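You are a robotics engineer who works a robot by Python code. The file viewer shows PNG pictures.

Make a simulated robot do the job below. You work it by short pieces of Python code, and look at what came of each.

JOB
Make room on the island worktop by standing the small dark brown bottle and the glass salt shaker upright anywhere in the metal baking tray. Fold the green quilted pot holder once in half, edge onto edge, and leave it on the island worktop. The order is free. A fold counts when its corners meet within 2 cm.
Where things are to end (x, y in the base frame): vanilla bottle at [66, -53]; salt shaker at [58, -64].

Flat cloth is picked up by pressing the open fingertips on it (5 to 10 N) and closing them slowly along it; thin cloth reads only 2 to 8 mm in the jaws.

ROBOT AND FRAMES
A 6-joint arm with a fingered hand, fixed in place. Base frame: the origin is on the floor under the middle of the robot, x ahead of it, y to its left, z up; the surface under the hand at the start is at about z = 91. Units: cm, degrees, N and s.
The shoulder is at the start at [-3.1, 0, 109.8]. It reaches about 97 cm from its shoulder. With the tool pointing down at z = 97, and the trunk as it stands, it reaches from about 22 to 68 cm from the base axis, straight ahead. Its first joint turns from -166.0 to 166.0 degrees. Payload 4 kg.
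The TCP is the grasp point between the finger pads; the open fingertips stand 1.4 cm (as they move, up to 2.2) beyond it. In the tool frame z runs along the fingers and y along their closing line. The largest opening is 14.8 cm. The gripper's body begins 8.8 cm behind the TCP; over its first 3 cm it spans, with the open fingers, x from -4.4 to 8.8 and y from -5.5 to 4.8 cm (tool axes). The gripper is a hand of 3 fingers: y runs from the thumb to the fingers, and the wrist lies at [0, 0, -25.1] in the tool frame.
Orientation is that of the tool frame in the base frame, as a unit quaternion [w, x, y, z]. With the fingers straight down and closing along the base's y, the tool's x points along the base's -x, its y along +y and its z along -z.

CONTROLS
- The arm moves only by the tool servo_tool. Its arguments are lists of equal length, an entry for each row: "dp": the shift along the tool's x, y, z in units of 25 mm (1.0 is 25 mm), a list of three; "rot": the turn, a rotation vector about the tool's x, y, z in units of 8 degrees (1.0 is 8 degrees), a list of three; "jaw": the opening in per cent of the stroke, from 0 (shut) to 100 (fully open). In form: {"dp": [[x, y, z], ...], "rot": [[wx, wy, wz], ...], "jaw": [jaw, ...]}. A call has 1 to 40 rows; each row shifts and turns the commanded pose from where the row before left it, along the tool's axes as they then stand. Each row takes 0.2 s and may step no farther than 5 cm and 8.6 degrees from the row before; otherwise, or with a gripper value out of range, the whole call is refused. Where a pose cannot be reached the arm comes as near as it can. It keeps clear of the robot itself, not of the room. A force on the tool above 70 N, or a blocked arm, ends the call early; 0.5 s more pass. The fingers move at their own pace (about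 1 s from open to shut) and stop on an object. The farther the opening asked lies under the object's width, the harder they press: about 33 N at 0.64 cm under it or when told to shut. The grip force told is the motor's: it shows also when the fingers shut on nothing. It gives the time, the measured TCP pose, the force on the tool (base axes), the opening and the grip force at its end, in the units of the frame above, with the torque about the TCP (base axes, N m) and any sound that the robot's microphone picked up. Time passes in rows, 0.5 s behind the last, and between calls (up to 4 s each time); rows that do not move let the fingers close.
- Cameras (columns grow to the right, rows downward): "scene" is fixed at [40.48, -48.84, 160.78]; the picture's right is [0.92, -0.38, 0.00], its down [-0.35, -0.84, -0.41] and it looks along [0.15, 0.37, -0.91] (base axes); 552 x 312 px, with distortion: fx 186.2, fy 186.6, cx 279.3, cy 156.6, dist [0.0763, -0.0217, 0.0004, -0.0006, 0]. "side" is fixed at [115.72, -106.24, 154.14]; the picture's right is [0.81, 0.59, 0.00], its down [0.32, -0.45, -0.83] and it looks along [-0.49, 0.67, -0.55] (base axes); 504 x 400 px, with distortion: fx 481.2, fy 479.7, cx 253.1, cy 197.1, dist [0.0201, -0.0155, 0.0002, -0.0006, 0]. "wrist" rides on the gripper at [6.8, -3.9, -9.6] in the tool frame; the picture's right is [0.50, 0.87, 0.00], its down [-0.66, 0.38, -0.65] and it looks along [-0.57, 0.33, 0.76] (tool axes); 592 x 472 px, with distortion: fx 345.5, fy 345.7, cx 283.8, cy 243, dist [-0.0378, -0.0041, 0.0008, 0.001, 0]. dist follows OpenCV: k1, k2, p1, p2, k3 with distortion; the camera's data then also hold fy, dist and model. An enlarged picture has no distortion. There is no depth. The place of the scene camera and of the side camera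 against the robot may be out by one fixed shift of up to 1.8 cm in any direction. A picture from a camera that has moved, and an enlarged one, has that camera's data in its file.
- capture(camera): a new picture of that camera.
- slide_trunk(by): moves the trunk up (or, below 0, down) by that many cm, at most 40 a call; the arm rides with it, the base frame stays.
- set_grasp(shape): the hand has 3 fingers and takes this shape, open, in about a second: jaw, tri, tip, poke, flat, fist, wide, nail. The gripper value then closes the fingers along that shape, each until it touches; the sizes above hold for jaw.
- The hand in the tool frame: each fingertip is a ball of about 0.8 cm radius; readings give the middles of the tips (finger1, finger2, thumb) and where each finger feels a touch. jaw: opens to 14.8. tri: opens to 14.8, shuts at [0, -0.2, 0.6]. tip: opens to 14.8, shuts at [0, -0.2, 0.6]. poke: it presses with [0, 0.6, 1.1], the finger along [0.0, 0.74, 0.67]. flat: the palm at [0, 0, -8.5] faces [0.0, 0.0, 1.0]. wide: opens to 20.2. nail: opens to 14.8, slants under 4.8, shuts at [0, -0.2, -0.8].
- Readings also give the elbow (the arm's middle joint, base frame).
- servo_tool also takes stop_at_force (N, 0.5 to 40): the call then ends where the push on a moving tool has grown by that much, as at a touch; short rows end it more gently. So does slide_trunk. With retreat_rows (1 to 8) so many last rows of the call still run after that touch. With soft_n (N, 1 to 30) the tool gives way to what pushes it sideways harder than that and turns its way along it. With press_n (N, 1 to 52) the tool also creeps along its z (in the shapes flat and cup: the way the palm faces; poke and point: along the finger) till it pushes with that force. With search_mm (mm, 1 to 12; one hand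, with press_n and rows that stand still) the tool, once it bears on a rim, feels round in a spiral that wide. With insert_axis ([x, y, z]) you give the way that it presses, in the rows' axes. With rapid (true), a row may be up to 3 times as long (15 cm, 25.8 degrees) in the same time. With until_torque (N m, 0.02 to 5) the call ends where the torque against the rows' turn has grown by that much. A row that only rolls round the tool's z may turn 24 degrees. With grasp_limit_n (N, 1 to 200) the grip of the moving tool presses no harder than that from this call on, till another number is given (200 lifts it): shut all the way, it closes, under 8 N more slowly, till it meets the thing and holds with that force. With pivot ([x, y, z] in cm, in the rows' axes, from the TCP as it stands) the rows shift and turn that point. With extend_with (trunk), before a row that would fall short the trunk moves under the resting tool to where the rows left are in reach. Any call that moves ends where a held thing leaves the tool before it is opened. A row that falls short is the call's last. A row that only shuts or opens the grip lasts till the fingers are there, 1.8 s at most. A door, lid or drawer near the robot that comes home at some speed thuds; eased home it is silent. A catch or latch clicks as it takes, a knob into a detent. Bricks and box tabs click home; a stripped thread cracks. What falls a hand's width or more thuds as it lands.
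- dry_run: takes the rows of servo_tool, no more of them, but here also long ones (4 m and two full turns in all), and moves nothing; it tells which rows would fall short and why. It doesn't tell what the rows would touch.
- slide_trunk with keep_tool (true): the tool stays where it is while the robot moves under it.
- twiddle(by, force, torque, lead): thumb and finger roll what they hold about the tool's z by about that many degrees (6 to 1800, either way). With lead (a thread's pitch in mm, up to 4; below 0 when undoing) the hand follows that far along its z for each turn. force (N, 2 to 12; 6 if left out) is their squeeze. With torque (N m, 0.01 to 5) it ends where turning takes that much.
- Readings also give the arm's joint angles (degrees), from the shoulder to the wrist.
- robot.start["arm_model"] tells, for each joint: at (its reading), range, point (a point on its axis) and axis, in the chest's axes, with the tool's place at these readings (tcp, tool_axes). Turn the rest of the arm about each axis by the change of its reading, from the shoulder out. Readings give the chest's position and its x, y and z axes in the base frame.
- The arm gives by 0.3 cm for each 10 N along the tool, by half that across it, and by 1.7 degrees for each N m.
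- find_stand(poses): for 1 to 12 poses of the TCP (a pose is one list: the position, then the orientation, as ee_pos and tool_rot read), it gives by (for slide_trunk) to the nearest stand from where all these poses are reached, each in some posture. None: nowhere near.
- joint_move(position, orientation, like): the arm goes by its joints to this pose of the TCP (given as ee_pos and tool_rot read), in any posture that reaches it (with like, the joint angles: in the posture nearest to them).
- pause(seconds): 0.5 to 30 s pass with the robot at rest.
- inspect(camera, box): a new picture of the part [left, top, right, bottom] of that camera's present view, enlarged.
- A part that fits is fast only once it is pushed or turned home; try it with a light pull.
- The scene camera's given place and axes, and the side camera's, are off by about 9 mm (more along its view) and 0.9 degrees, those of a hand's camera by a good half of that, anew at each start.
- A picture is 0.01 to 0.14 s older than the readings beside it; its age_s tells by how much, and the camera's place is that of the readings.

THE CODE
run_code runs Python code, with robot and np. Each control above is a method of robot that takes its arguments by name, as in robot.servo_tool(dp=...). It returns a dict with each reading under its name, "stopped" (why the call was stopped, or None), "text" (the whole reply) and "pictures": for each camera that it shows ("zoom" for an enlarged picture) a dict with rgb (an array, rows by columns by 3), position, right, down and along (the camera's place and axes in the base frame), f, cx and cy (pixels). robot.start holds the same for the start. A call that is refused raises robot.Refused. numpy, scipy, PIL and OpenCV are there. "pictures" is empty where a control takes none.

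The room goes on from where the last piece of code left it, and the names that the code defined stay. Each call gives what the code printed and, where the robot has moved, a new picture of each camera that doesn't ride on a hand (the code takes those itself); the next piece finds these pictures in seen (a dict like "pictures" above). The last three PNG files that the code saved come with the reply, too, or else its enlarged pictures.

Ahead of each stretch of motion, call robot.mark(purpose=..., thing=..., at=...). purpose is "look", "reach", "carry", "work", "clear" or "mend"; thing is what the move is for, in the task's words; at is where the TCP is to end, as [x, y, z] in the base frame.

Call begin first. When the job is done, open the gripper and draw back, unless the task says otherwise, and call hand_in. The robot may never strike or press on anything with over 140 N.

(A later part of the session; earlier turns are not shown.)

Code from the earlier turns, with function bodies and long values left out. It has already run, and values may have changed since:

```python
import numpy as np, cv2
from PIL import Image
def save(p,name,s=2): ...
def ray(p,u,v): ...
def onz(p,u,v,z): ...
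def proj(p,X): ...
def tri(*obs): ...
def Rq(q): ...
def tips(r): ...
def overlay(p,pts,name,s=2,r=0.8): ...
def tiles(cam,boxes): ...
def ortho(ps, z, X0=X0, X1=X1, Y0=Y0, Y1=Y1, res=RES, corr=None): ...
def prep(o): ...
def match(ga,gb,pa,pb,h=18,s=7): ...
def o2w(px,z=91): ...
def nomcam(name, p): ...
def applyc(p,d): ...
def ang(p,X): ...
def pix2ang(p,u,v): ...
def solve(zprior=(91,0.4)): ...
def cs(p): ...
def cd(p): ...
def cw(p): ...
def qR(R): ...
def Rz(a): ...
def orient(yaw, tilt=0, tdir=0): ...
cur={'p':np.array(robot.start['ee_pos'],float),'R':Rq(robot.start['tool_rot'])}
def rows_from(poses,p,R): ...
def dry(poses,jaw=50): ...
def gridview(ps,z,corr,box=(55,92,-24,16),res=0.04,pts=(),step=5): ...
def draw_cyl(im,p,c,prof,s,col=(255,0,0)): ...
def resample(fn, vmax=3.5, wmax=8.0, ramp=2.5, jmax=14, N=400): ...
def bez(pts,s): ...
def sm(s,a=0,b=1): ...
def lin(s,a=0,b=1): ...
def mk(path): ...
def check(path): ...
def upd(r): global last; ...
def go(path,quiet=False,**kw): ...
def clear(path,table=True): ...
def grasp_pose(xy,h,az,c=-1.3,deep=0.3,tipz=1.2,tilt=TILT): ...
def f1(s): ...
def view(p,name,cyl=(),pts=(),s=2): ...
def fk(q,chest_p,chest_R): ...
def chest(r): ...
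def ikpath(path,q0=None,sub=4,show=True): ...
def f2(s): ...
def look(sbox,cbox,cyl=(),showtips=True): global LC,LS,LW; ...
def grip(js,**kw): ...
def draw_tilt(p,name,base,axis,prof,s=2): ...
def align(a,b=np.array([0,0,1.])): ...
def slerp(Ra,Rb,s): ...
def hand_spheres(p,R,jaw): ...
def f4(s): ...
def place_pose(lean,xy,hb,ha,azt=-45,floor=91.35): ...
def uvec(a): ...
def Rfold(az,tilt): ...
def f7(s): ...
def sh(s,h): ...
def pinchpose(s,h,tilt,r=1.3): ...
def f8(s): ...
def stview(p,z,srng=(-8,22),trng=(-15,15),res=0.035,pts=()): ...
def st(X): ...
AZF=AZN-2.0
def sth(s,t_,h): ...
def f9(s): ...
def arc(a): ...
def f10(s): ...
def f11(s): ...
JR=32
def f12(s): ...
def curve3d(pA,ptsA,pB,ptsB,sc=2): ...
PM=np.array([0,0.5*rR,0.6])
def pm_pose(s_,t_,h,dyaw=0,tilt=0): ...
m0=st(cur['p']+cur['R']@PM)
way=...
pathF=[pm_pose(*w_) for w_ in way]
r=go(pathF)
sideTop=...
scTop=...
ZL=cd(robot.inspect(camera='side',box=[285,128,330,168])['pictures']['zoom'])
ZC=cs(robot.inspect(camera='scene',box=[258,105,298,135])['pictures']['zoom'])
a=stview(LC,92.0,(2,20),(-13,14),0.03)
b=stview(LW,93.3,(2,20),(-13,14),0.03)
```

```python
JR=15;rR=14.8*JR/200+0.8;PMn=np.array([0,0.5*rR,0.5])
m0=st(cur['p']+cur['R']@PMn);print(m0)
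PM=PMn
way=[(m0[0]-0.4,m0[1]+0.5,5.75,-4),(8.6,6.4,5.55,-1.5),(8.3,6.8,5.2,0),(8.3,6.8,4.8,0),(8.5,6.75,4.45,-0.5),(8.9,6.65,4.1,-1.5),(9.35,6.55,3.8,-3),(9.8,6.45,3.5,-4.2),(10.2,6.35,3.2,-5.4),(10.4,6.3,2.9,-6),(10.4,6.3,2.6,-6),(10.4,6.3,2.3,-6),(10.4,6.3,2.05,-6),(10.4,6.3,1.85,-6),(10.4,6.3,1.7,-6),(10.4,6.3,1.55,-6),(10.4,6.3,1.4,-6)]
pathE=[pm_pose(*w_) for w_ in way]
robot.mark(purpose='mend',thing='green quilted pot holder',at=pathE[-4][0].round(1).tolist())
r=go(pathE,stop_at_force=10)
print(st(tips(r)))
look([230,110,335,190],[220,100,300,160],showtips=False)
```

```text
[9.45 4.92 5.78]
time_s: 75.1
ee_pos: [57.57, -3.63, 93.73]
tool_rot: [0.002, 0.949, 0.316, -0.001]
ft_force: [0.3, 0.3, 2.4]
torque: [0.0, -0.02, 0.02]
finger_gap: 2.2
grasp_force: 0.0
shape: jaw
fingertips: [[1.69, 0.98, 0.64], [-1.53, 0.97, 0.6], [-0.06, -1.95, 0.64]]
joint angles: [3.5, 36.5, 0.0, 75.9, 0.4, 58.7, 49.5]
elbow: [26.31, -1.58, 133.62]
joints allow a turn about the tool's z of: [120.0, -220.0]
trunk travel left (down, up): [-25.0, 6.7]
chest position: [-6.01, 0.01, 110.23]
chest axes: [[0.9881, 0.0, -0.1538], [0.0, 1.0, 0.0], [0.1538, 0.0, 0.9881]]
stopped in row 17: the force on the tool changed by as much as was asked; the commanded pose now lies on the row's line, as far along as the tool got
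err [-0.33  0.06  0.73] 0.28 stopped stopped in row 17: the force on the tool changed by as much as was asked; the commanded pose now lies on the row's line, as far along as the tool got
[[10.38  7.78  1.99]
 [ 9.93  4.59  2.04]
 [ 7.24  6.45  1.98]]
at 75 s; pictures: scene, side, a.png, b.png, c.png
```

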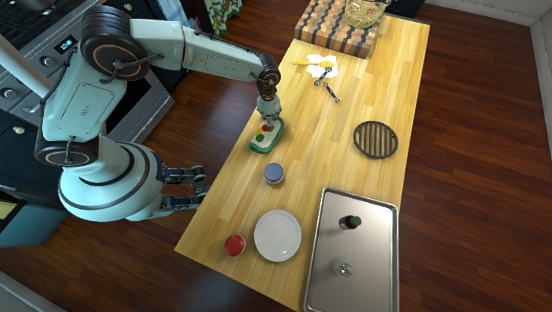

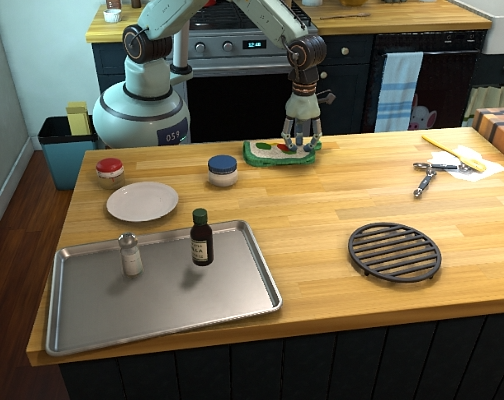

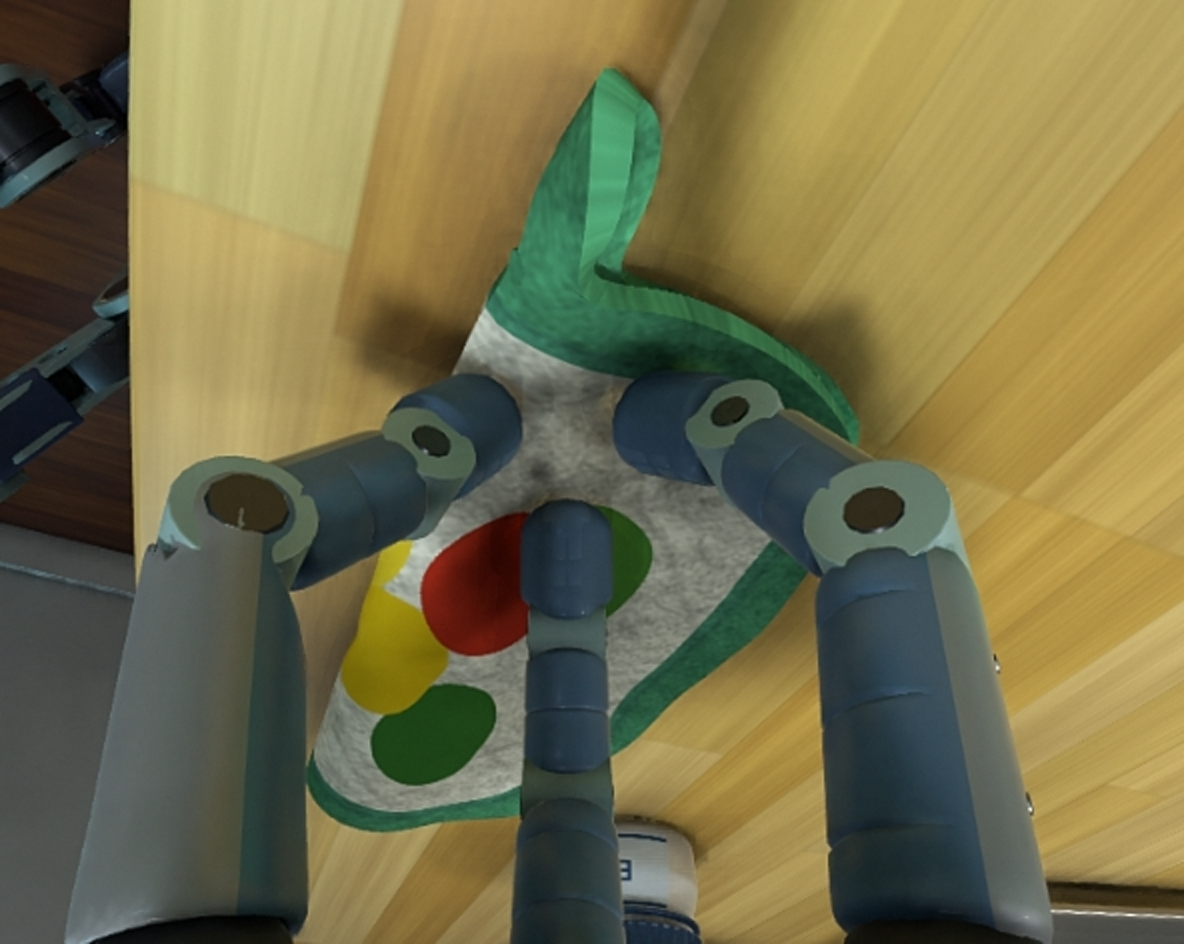

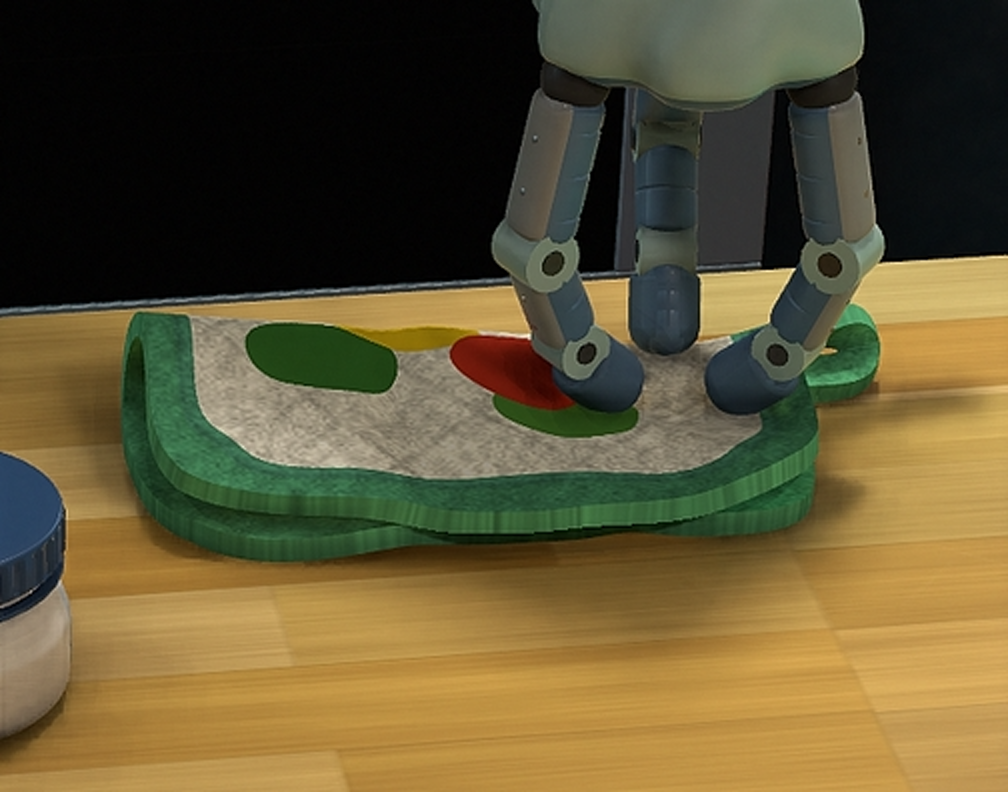

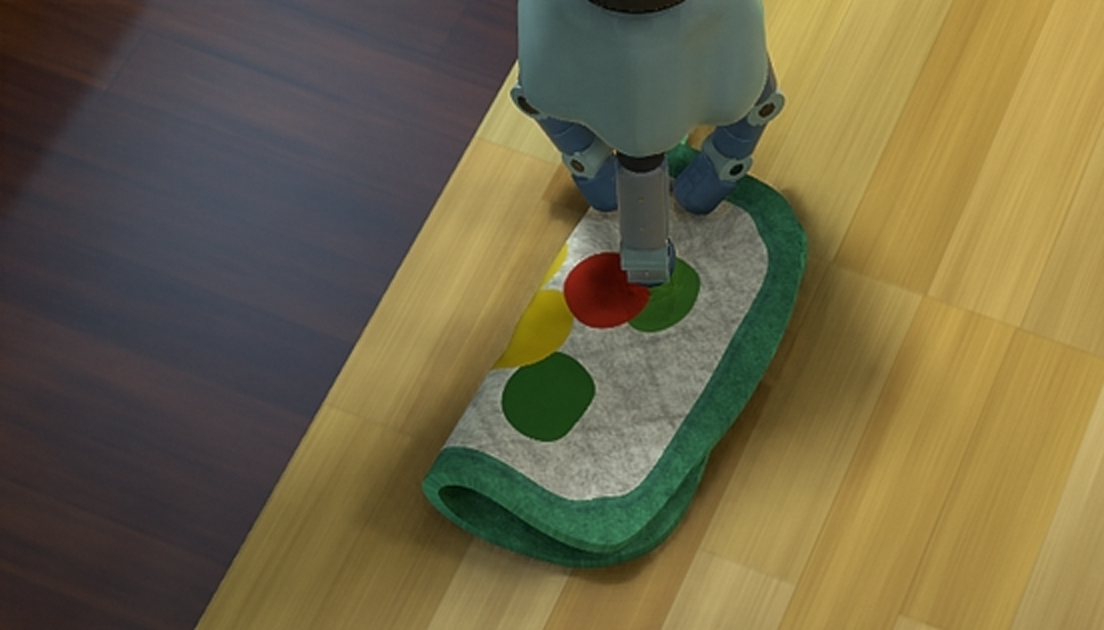

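```python
sideTop=[(190,481),(230,492),(300,497),(430,508),(520,510),(600,503),(700,487),(760,463),(800,445),(819,420)]
scTop=[(445,487),(490,499),(540,527),(590,545),(625,537),(665,497),(720,435),(755,365),(790,300),(803,255),(800,220),(778,190),(745,172)]
_=curve3d(LS,sideTop,LC,scTop)
r=grip([JR]*6,press_n=15)
m0=st(cur['p']+cur['R']@PM);print(m0)
way=[(m0[0]+ds,m0[1]-0.15*ds,h,-6-ds*2) for ds,h in [(0,2.15),(0.05,2.45),(0.25,2.7),(0.5,2.9),(0.75,3.1),(1.0,3.3),(1.15,3.6),(1.2,4.0),(1.2,4.5),(1.2,5.1),(1.2,5.8),(1.2,6.4)]]
pathF=[pm_pose(*w_) for w_ in way]
robot.mark(purpose='clear',thing='green quilted pot holder',at=pathF[-1][0].round(1).tolist())
r=go(pathF)
print(st(tips(r)))
look([230,110,335,190],[220,100,300,160],showtips=False)
```

```text
(190, 481) [[13.8, -8.15, 1.76]]
(230, 492) [[14.51, -7.16, 1.74]]
(300, 497) [[15.02, -5.34, 1.73]]
(430, 508) [[15.85, -1.96, 1.59]]
(520, 510) [[15.85, 0.53, 1.34]]
(600, 503) [[15.95, 2.66, 1.42]]
(700, 487) [[16.05, 5.42, 1.79]]
(760, 463) [[15.61, 7.16, 2.16]]
(800, 445) [[14.75, 8.51, 2.15]]
(819, 420) [[12.81, 9.58, 1.8]]
time_s: 76.6
ee_pos: [57.67, -3.74, 93.46]
tool_rot: [0.003, 0.949, 0.316, 0.0]
ft_force: [0.1, 0.7, 15.7]
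mean force: [-0.16, 0.09, 12.26]
torque: [-0.02, 0.04, 0.01]
finger_gap: 2.32
grasp_force: 0.1
shape: jaw
fingertips: [[1.76, 1.01, 0.45], [-1.71, 0.95, 0.64], [-0.06, -1.95, 0.64]]
joint angles: [3.5, 36.7, 0.0, 75.9, 0.4, 58.4, 49.6]
elbow: [26.1, -1.63, 133.36]
joints allow a turn about the tool's z of: [120.0, -220.0]
trunk travel left (down, up): [-25.0, 6.7]
chest position: [-6.16, -0.06, 110.32]
chest axes: [[0.9882, 0.0, -0.153], [0.0, 1.0, -0.0001], [0.153, 0.0001, 0.9882]]
[10.28  6.1   1.87]
time_s: 79.4
ee_pos: [58.43, -4.59, 97.38]
tool_rot: [-0.002, 0.956, 0.292, 0.001]
ft_force: [-0.2, -0.3, 0.0]
torque: [0.0, 0.01, -0.02]
finger_gap: 2.26
grasp_force: 0.0
shape: jaw
fingertips: [[1.64, 0.93, 0.68], [-1.63, 1.05, 0.59], [-0.06, -1.95, 0.64]]
joint angles: [4.6, 35.5, 0.0, 71.3, 1.2, 64.5, 50.9]
elbow: [25.71, -1.88, 133.78]
joints allow a turn about the tool's z of: [120.0, -220.0]
trunk travel left (down, up): [-25.0, 6.7]
chest position: [-6.14, -0.08, 110.26]
chest axes: [[0.9881, 0.0, -0.154], [0.0, 1.0, 0.0], [0.154, 0.0, 0.9881]]
err [ 0.01  0.11 -0.62] 0.44 stopped None
[[11.69  7.62  5.6 ]
 [11.19  4.38  5.68]
 [ 8.54  6.49  5.65]]
at 79 s; pictures: scene, side, a.png, b.png, c.png
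```

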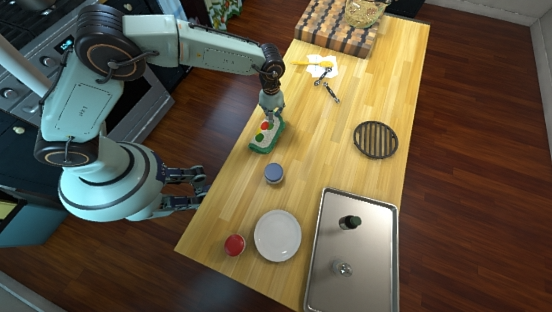

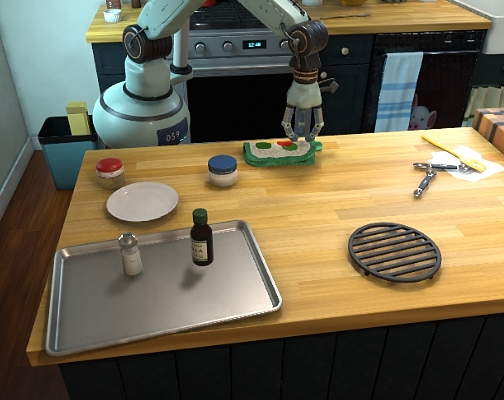

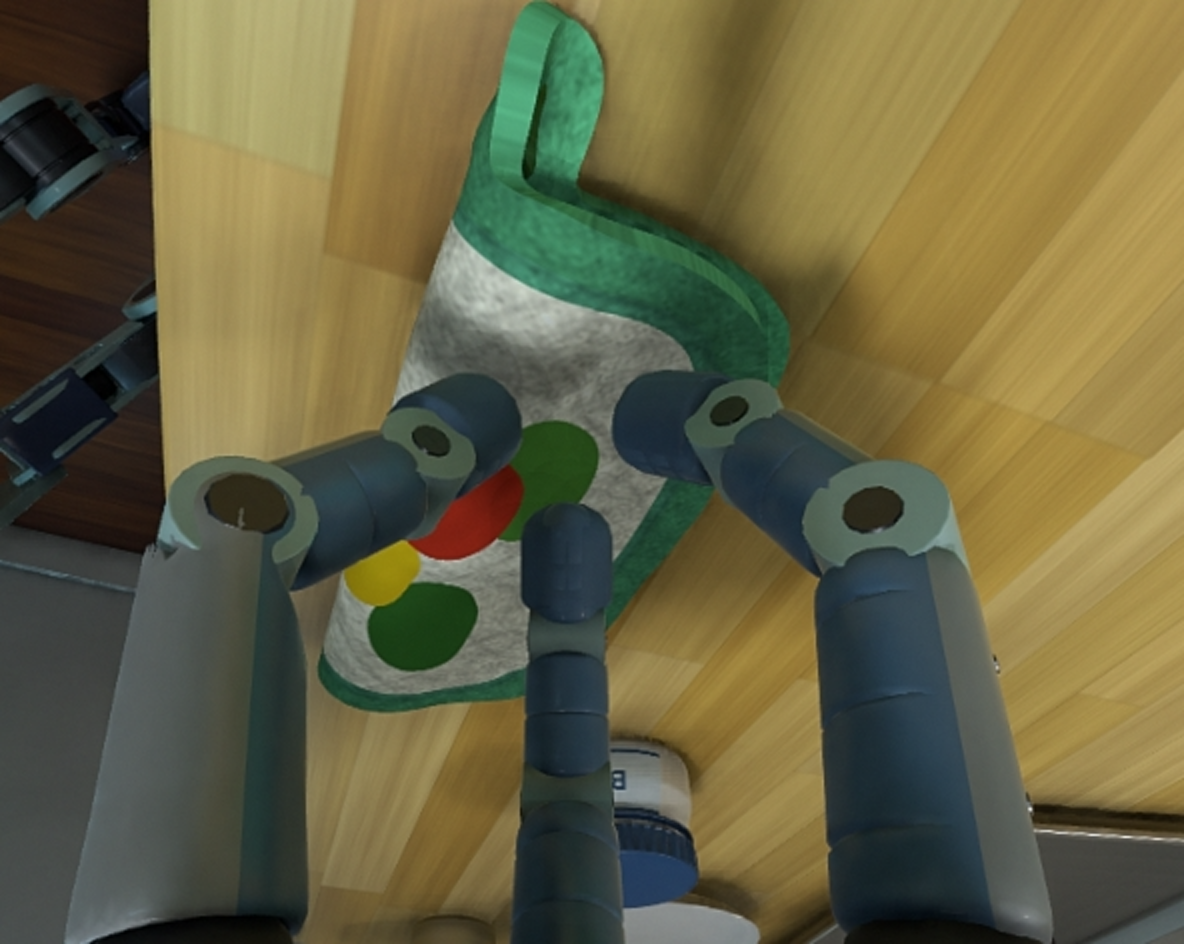

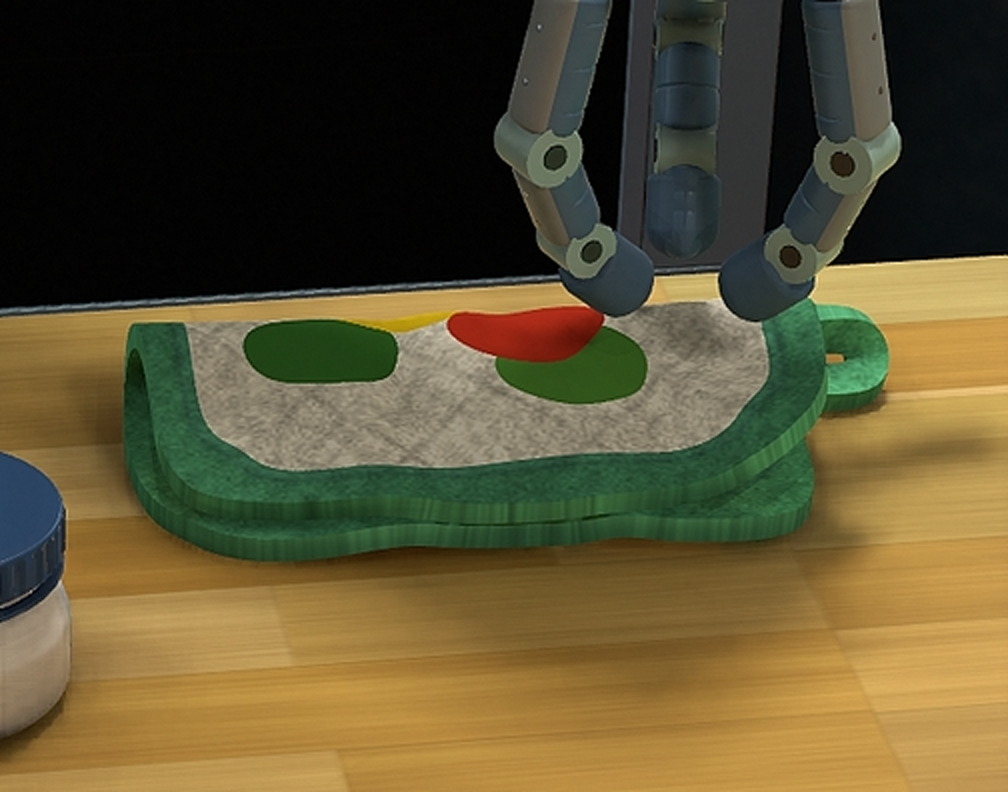

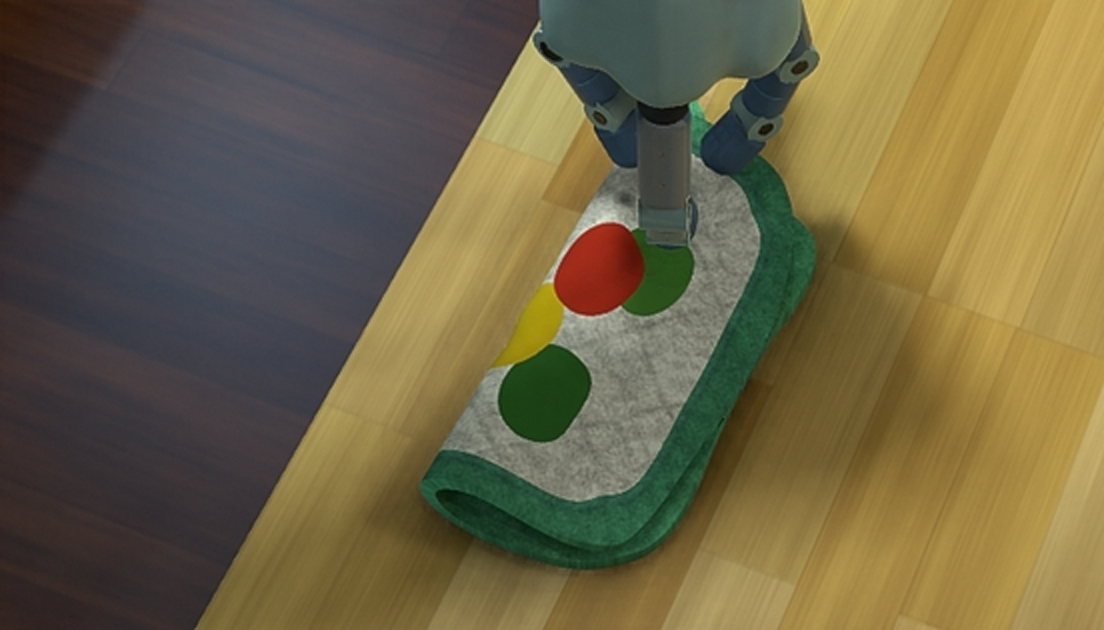

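```python
sideTop=[(190,478),(215,495),(260,503),(350,502),(450,501),(550,501),(650,490),(700,478),(750,455),(790,427),(815,398),(826,365)]
scTop=[(445,490),(490,505),(540,530),(590,545),(615,543),(635,529),(672,483),(715,425),(755,345),(783,285),(795,225),(786,185),(770,163)]
_=curve3d(LS,sideTop,LC,scTop)
sideBot=[(150,500),(200,530),(270,541),(340,535),(450,524),(560,524),(650,515),(760,516),(795,505),(811,480),(806,445)]
print('base');print(np.array([st(onz(LS,a/2,b/2,91.95)) for a,b in sideBot]))
ZL=cd(robot.inspect(camera='side',box=[285,128,330,168])['pictures']['zoom'])
ZC=cs(robot.inspect(camera='scene',box=[258,105,298,135])['pictures']['zoom'])
view(ZL,'a.png');view(ZC,'b.png')
a=stview(LC,92.0,(2,20),(-13,14),0.03);b=stview(LW,93.3,(2,20),(-13,14),0.03);Image.fromarray(np.vstack([a,b])).save('c.png')
```

```text
(190, 478) [[14.09, -8.19, 2.01]]
(215, 495) [[14.21, -7.54, 1.5]]
(260, 503) [[14.55, -6.35, 1.36]]
(350, 502) [[15.08, -3.99, 1.5]]
(450, 501) [[15.52, -1.33, 1.58]]
(550, 501) [[15.49, 1.39, 1.33]]
(650, 490) [[15.6, 4.16, 1.55]]
(700, 478) [[15.52, 5.55, 1.77]]
(750, 455) [[15.3, 6.97, 2.25]]
(790, 427) [[14.78, 8.17, 2.74]]
(815, 398) [[13.97, 9.04, 3.14]]
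(826, 365) []
base
[[13.09 -9.15  0.85]
 [14.9  -8.03  0.85]
 [15.73 -6.25  0.85]
 [15.67 -4.33  0.85]
 [15.48 -1.29  0.85]
 [15.88  1.66  0.85]
 [15.73  4.18  0.85]
 [16.19  7.13  0.85]
 [15.73  8.23  0.85]
 [14.43  9.01  0.85]
 [12.47  9.37  0.85]]
at 79 s; pictures: a.png, b.png, c.png
```

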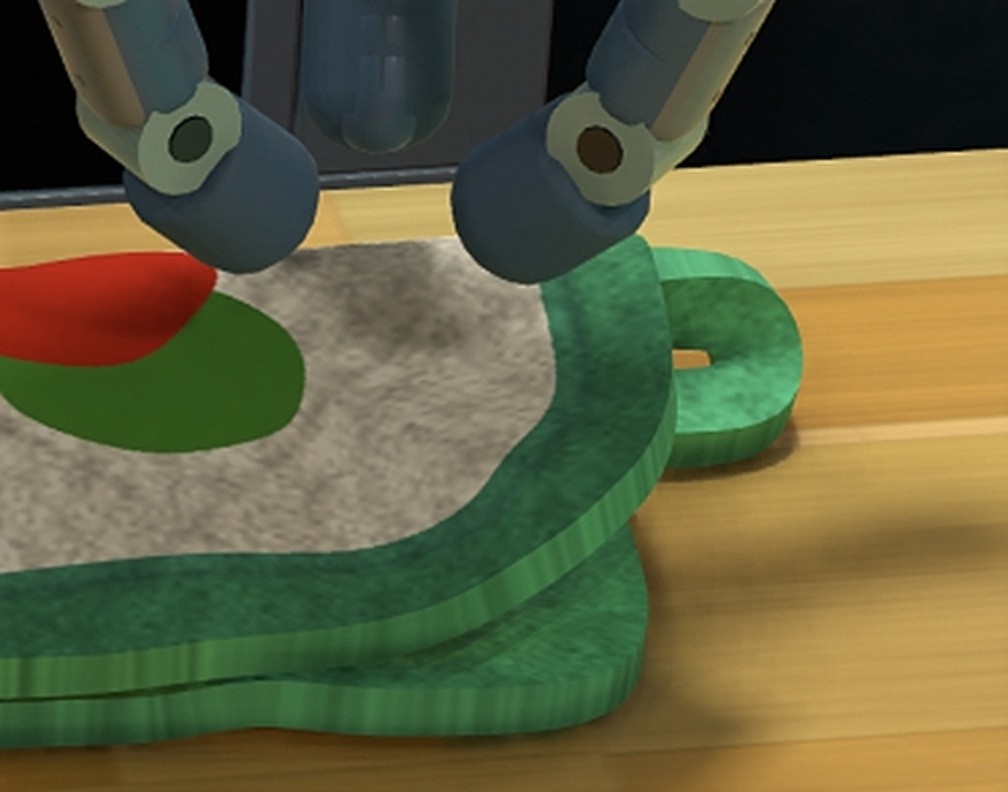

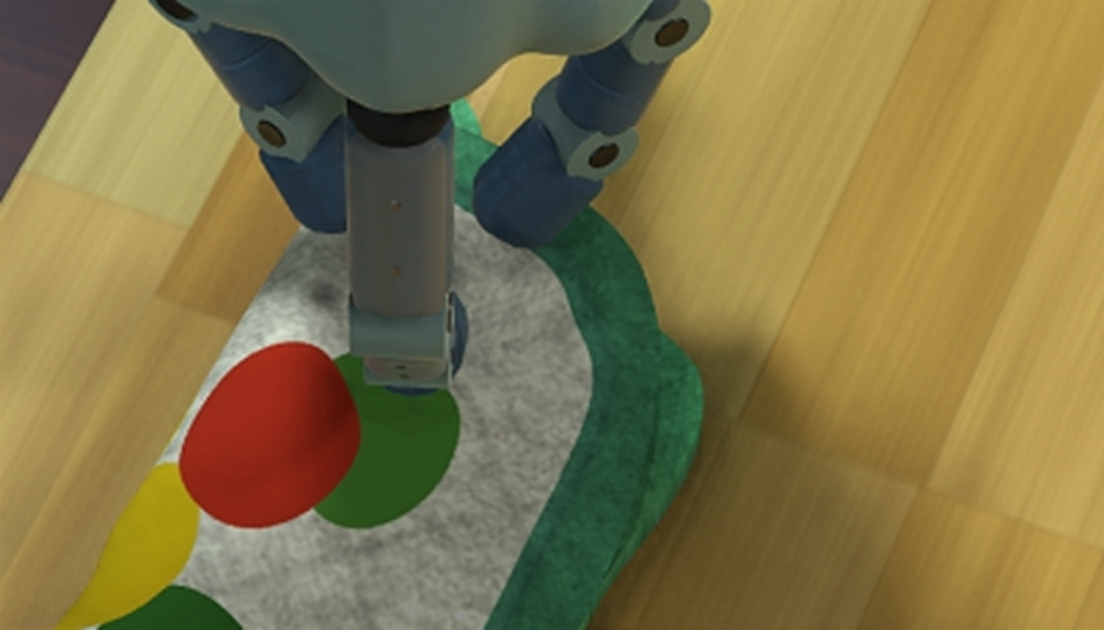

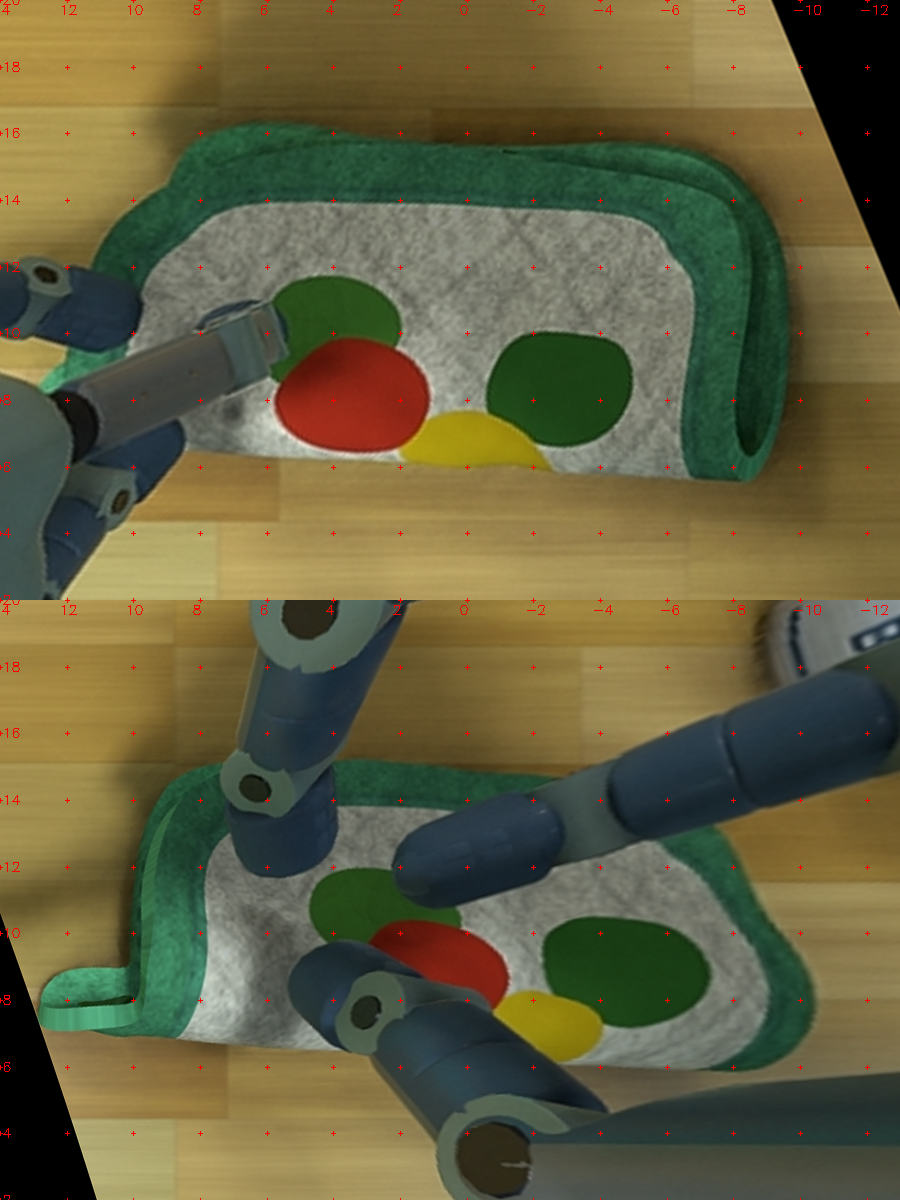

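```python
JR=86;rR=14.8*JR/200+0.8;PM=np.array([0,0.5*rR,0.6])
pa,Ra=cur['p'].copy(),cur['R'].copy()
m0=st(pa+Ra@np.array([0,0.97,0.62]));print(m0)
def pm2(s_,t_,h,dyaw,j):
    R=Rfold(AZF+dyaw,0);r_=14.8*j/200+0.8;return sth(s_,t_,h)-R@np.array([0,0.5*r_,0.6]),R,j
def f13(s):
    q=bez([m0,[8.3,2.0,6.0],[7.85,1.2,6.2],[7.85,1.2,5.1]],s);return pm2(*q,-8.5+7.5*sm(s),15+(JR-15)*sm(s,0,0.8))
pathG=resample(f13,vmax=1.5,jmax=14,ramp=1.5)
way=[(7.85,1.2,4.6,-1),(7.85,1.2,4.1,-1),(7.87,1.2,3.7,-1),(7.95,1.2,3.35,-1.1),(8.15,1.18,3.15,-1.3),(8.45,1.15,3.05,-1.7),(8.8,1.12,3.0,-2.1),(9.15,1.08,3.0,-2.5),(9.5,1.05,3.0,-2.9),(9.85,1.02,3.0,-3.3),(10.15,1.0,3.0,-3.7)]
pathG+=[pm2(*w_,JR) for w_ in way]
check(pathG)
robot.mark(purpose='mend',thing='green quilted pot holder',at=pathG[-1][0].round(1).tolist())
r=go(pathG)
print(st(tips(r)))
look([230,110,335,190],[220,100,300,160],showtips=False)
```

```text
[11.42  6.    5.66]
19 rows; every row is in reach
fingertips at the last pose, as now bent (base frame): [[54.1, -5.0, 94.1], [51.5, -7.1, 94.1], [51.0, -3.8, 94.2]]
time_s: 83.7
ee_pos: [52.11, -5.11, 94.73]
tool_rot: [-0.001, 0.942, 0.336, -0.001]
ft_force: [-0.5, -0.2, 0.4]
torque: [-0.03, -0.03, 0.01]
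finger_gap: 12.43
grasp_force: 0.0
shape: jaw
fingertips: [[6.22, 3.55, 0.65], [-6.17, 3.59, 0.57], [0.02, -7.09, 0.62]]
joint angles: [5.6, 28.1, 0.0, 89.9, 1.2, 53.2, 44.5]
elbow: [22.83, -2.15, 137.25]
joints allow a turn about the tool's z of: [120.0, -210.0]
trunk travel left (down, up): [-25.0, 6.7]
chest position: [-6.14, -0.08, 110.26]
chest axes: [[0.9881, 0.0, -0.1539], [0.0, 1.0, 0.0], [0.1539, 0.0, 0.9881]]
err [-0.16  0.12  0.03] 0.29 stopped None
[[10.51  7.18  2.96]
 [ 9.37 -5.16  3.06]
 [-0.67  2.02  3.03]]
at 84 s; pictures: scene, side, a.png, b.png, c.png
```

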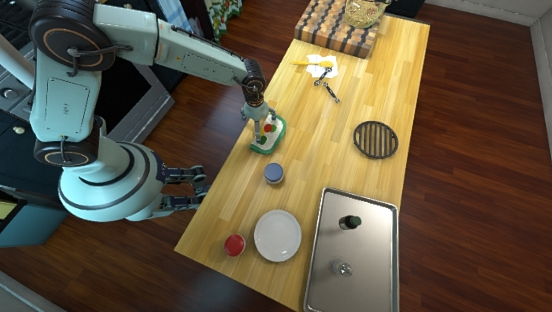

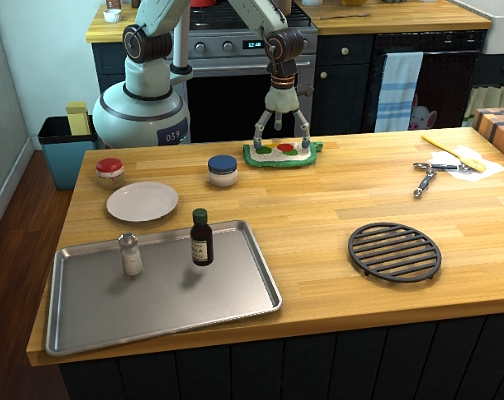

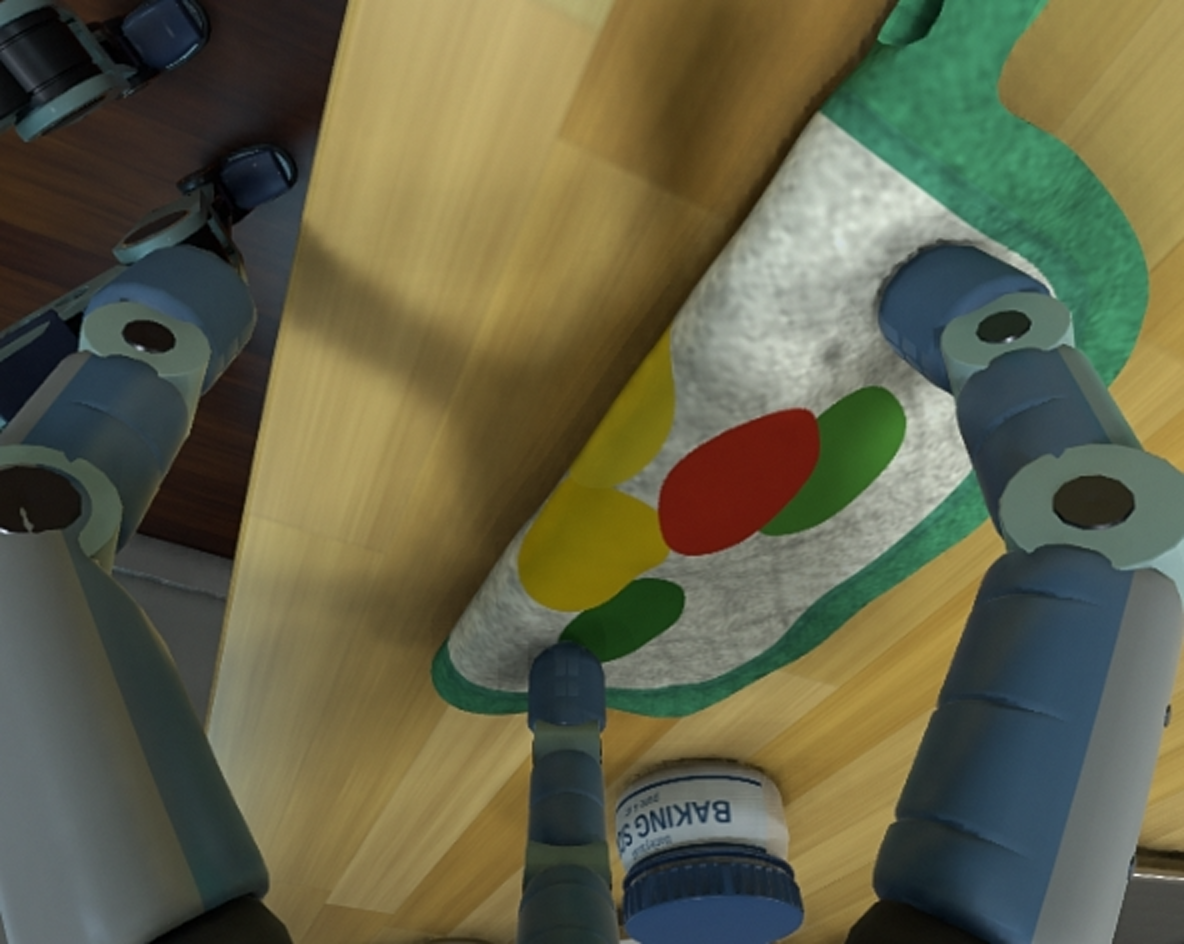

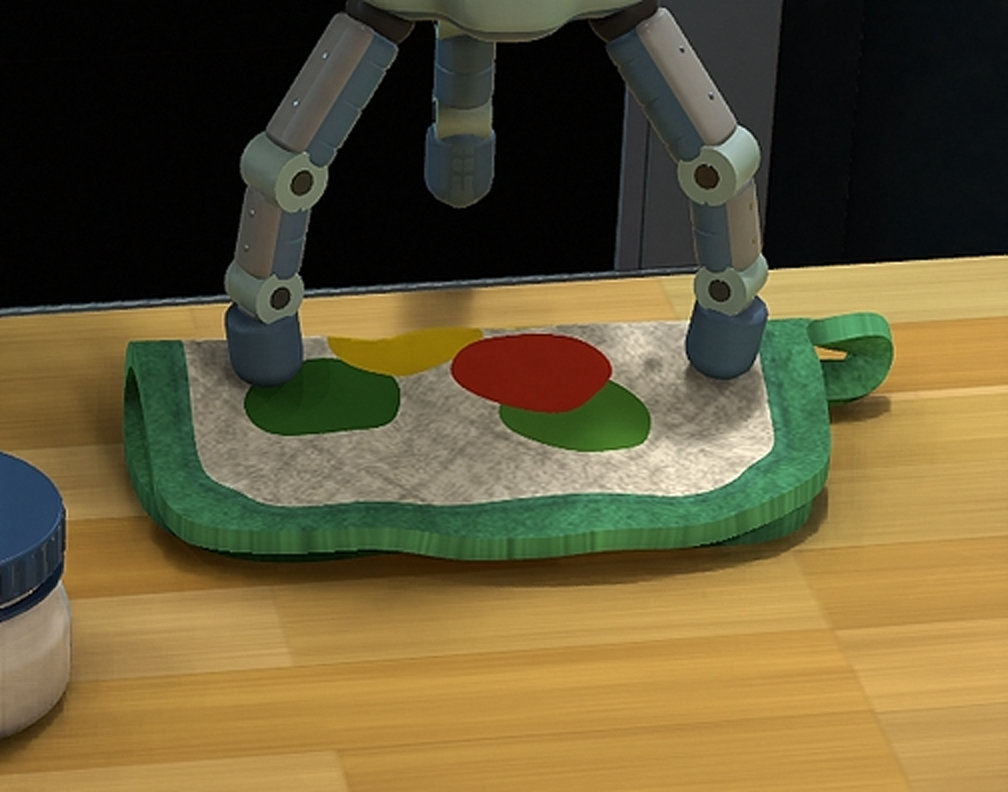

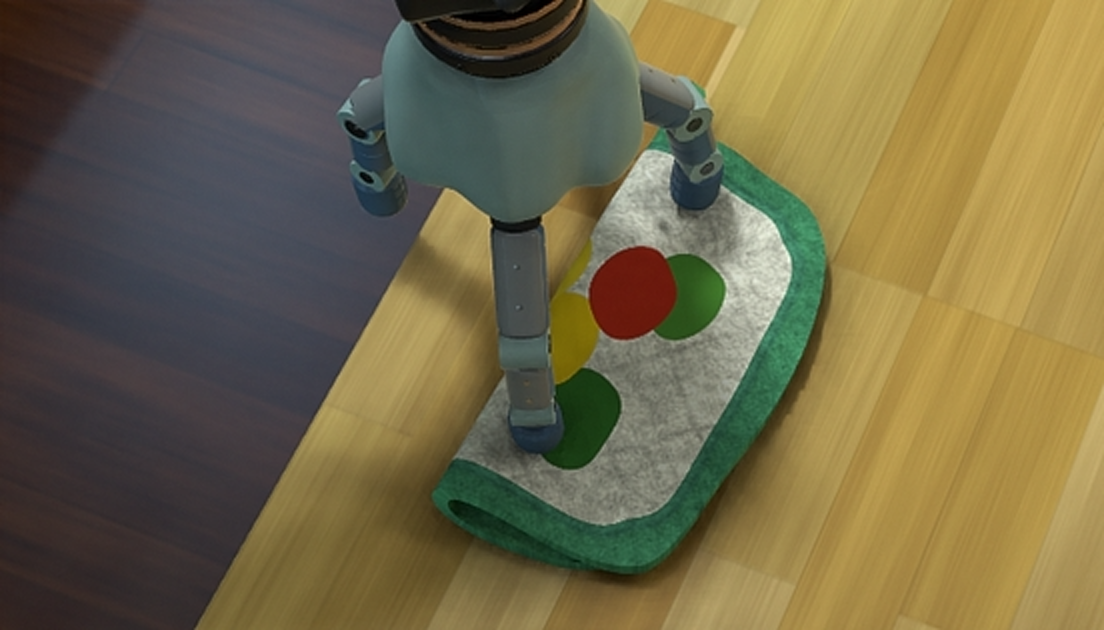

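```python
sideTop=[(165,505),(190,527),(240,536),(350,532),(450,537),(550,535),(650,527),(700,521),(750,506),(800,485),(822,462),(830,430)]
scTop=[(448,499),(500,515),(560,548),(610,567),(640,565),(665,545),(715,475),(760,410),(800,345),(822,280),(823,235),(805,205),(770,175)]
_=curve3d(LS,sideTop,LC,scTop)
Image.fromarray(stview(LC,92.7,(2,20),(-13,14),0.03)).save('a.png')
```

```text
(165, 505) [[12.39, -8.63, 0.26], [14.3, -8.9, 1.35]]
(190, 527) [[15.1, -8.33, 1.08]]
(240, 536) [[15.63, -7.07, 1.0]]
(350, 532) [[16.16, -4.19, 1.19]]
(450, 537) [[16.58, -1.52, 1.08]]
(550, 535) [[17.0, 1.13, 1.18]]
(650, 527) [[17.17, 3.81, 1.3]]
(700, 521) [[17.1, 5.19, 1.33]]
(750, 506) [[16.72, 6.67, 1.49]]
(800, 485) [[16.14, 8.17, 1.69]]
(822, 462) [[15.04, 9.07, 1.73]]
(830, 430) [[13.55, 9.69, 1.88]]
at 84 s; pictures: a.png
```

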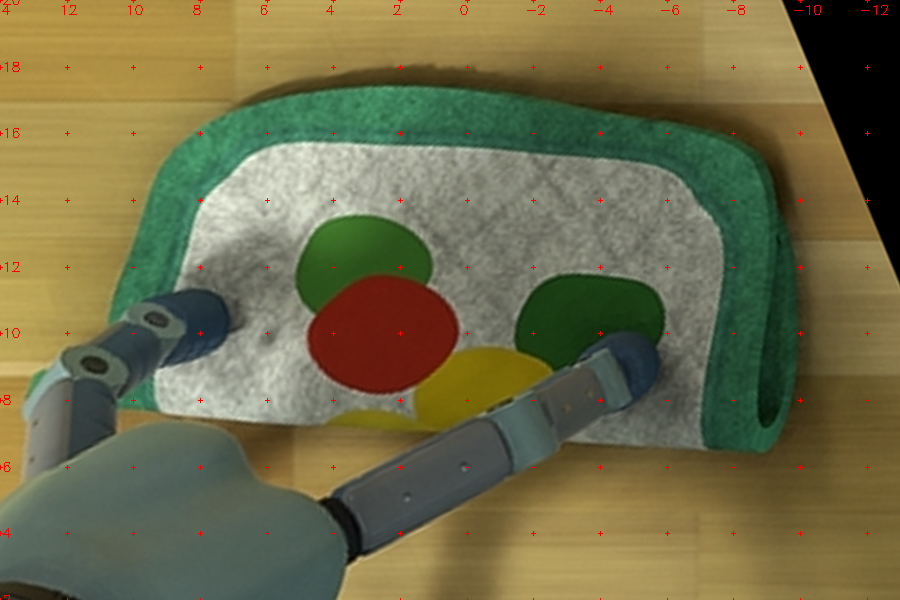

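```python
m0=st(cur['p']+cur['R']@np.array([0,3.57,0.6]));print(m0)
way=[(m0[0]+ds,m0[1],h,-3.6-ds*2.5) for ds,h in [(0.18,3.0),(0.35,3.08),(0.45,3.3),(0.5,3.6),(0.5,3.95),(0.5,4.4),(0.5,5.0),(0.5,5.8),(0.5,6.5)]]
pathF=[pm2(*w_,JR) for w_ in way]
robot.mark(purpose='clear',thing='green quilted pot holder',at=pathF[-1][0].round(1).tolist())
r=go(pathF)
print(st(tips(r)))
look([230,110,335,190],[220,100,300,160],showtips=False)
```

```text
[9.94 0.98 3.02]
time_s: 85.9
ee_pos: [52.54, -5.56, 98.28]
tool_rot: [-0.001, 0.946, 0.324, 0.0]
ft_force: [-0.3, 0.1, -0.1]
torque: [0.04, -0.02, 0.03]
finger_gap: 12.43
grasp_force: 0.1
shape: jaw
fingertips: [[6.22, 3.55, 0.65], [-6.17, 3.59, 0.57], [0.02, -7.09, 0.62]]
joint angles: [6.0, 26.2, 0.0, 86.9, 1.2, 58.2, 45.7]
elbow: [21.23, -2.11, 138.24]
joints allow a turn about the tool's z of: [120.0, -210.0]
trunk travel left (down, up): [-25.0, 6.7]
chest position: [-6.14, -0.08, 110.26]
chest axes: [[0.9881, 0.0, -0.154], [0.0, 1.0, 0.0], [0.154, 0.0, 0.9881]]
err [ 0.02 -0.16  0.08] 0.13 stopped None
[[11.28  7.06  6.53]
 [ 9.83 -5.25  6.6 ]
 [-0.03  2.18  6.57]]
at 86 s; pictures: scene, side, a.png, b.png, c.png
```

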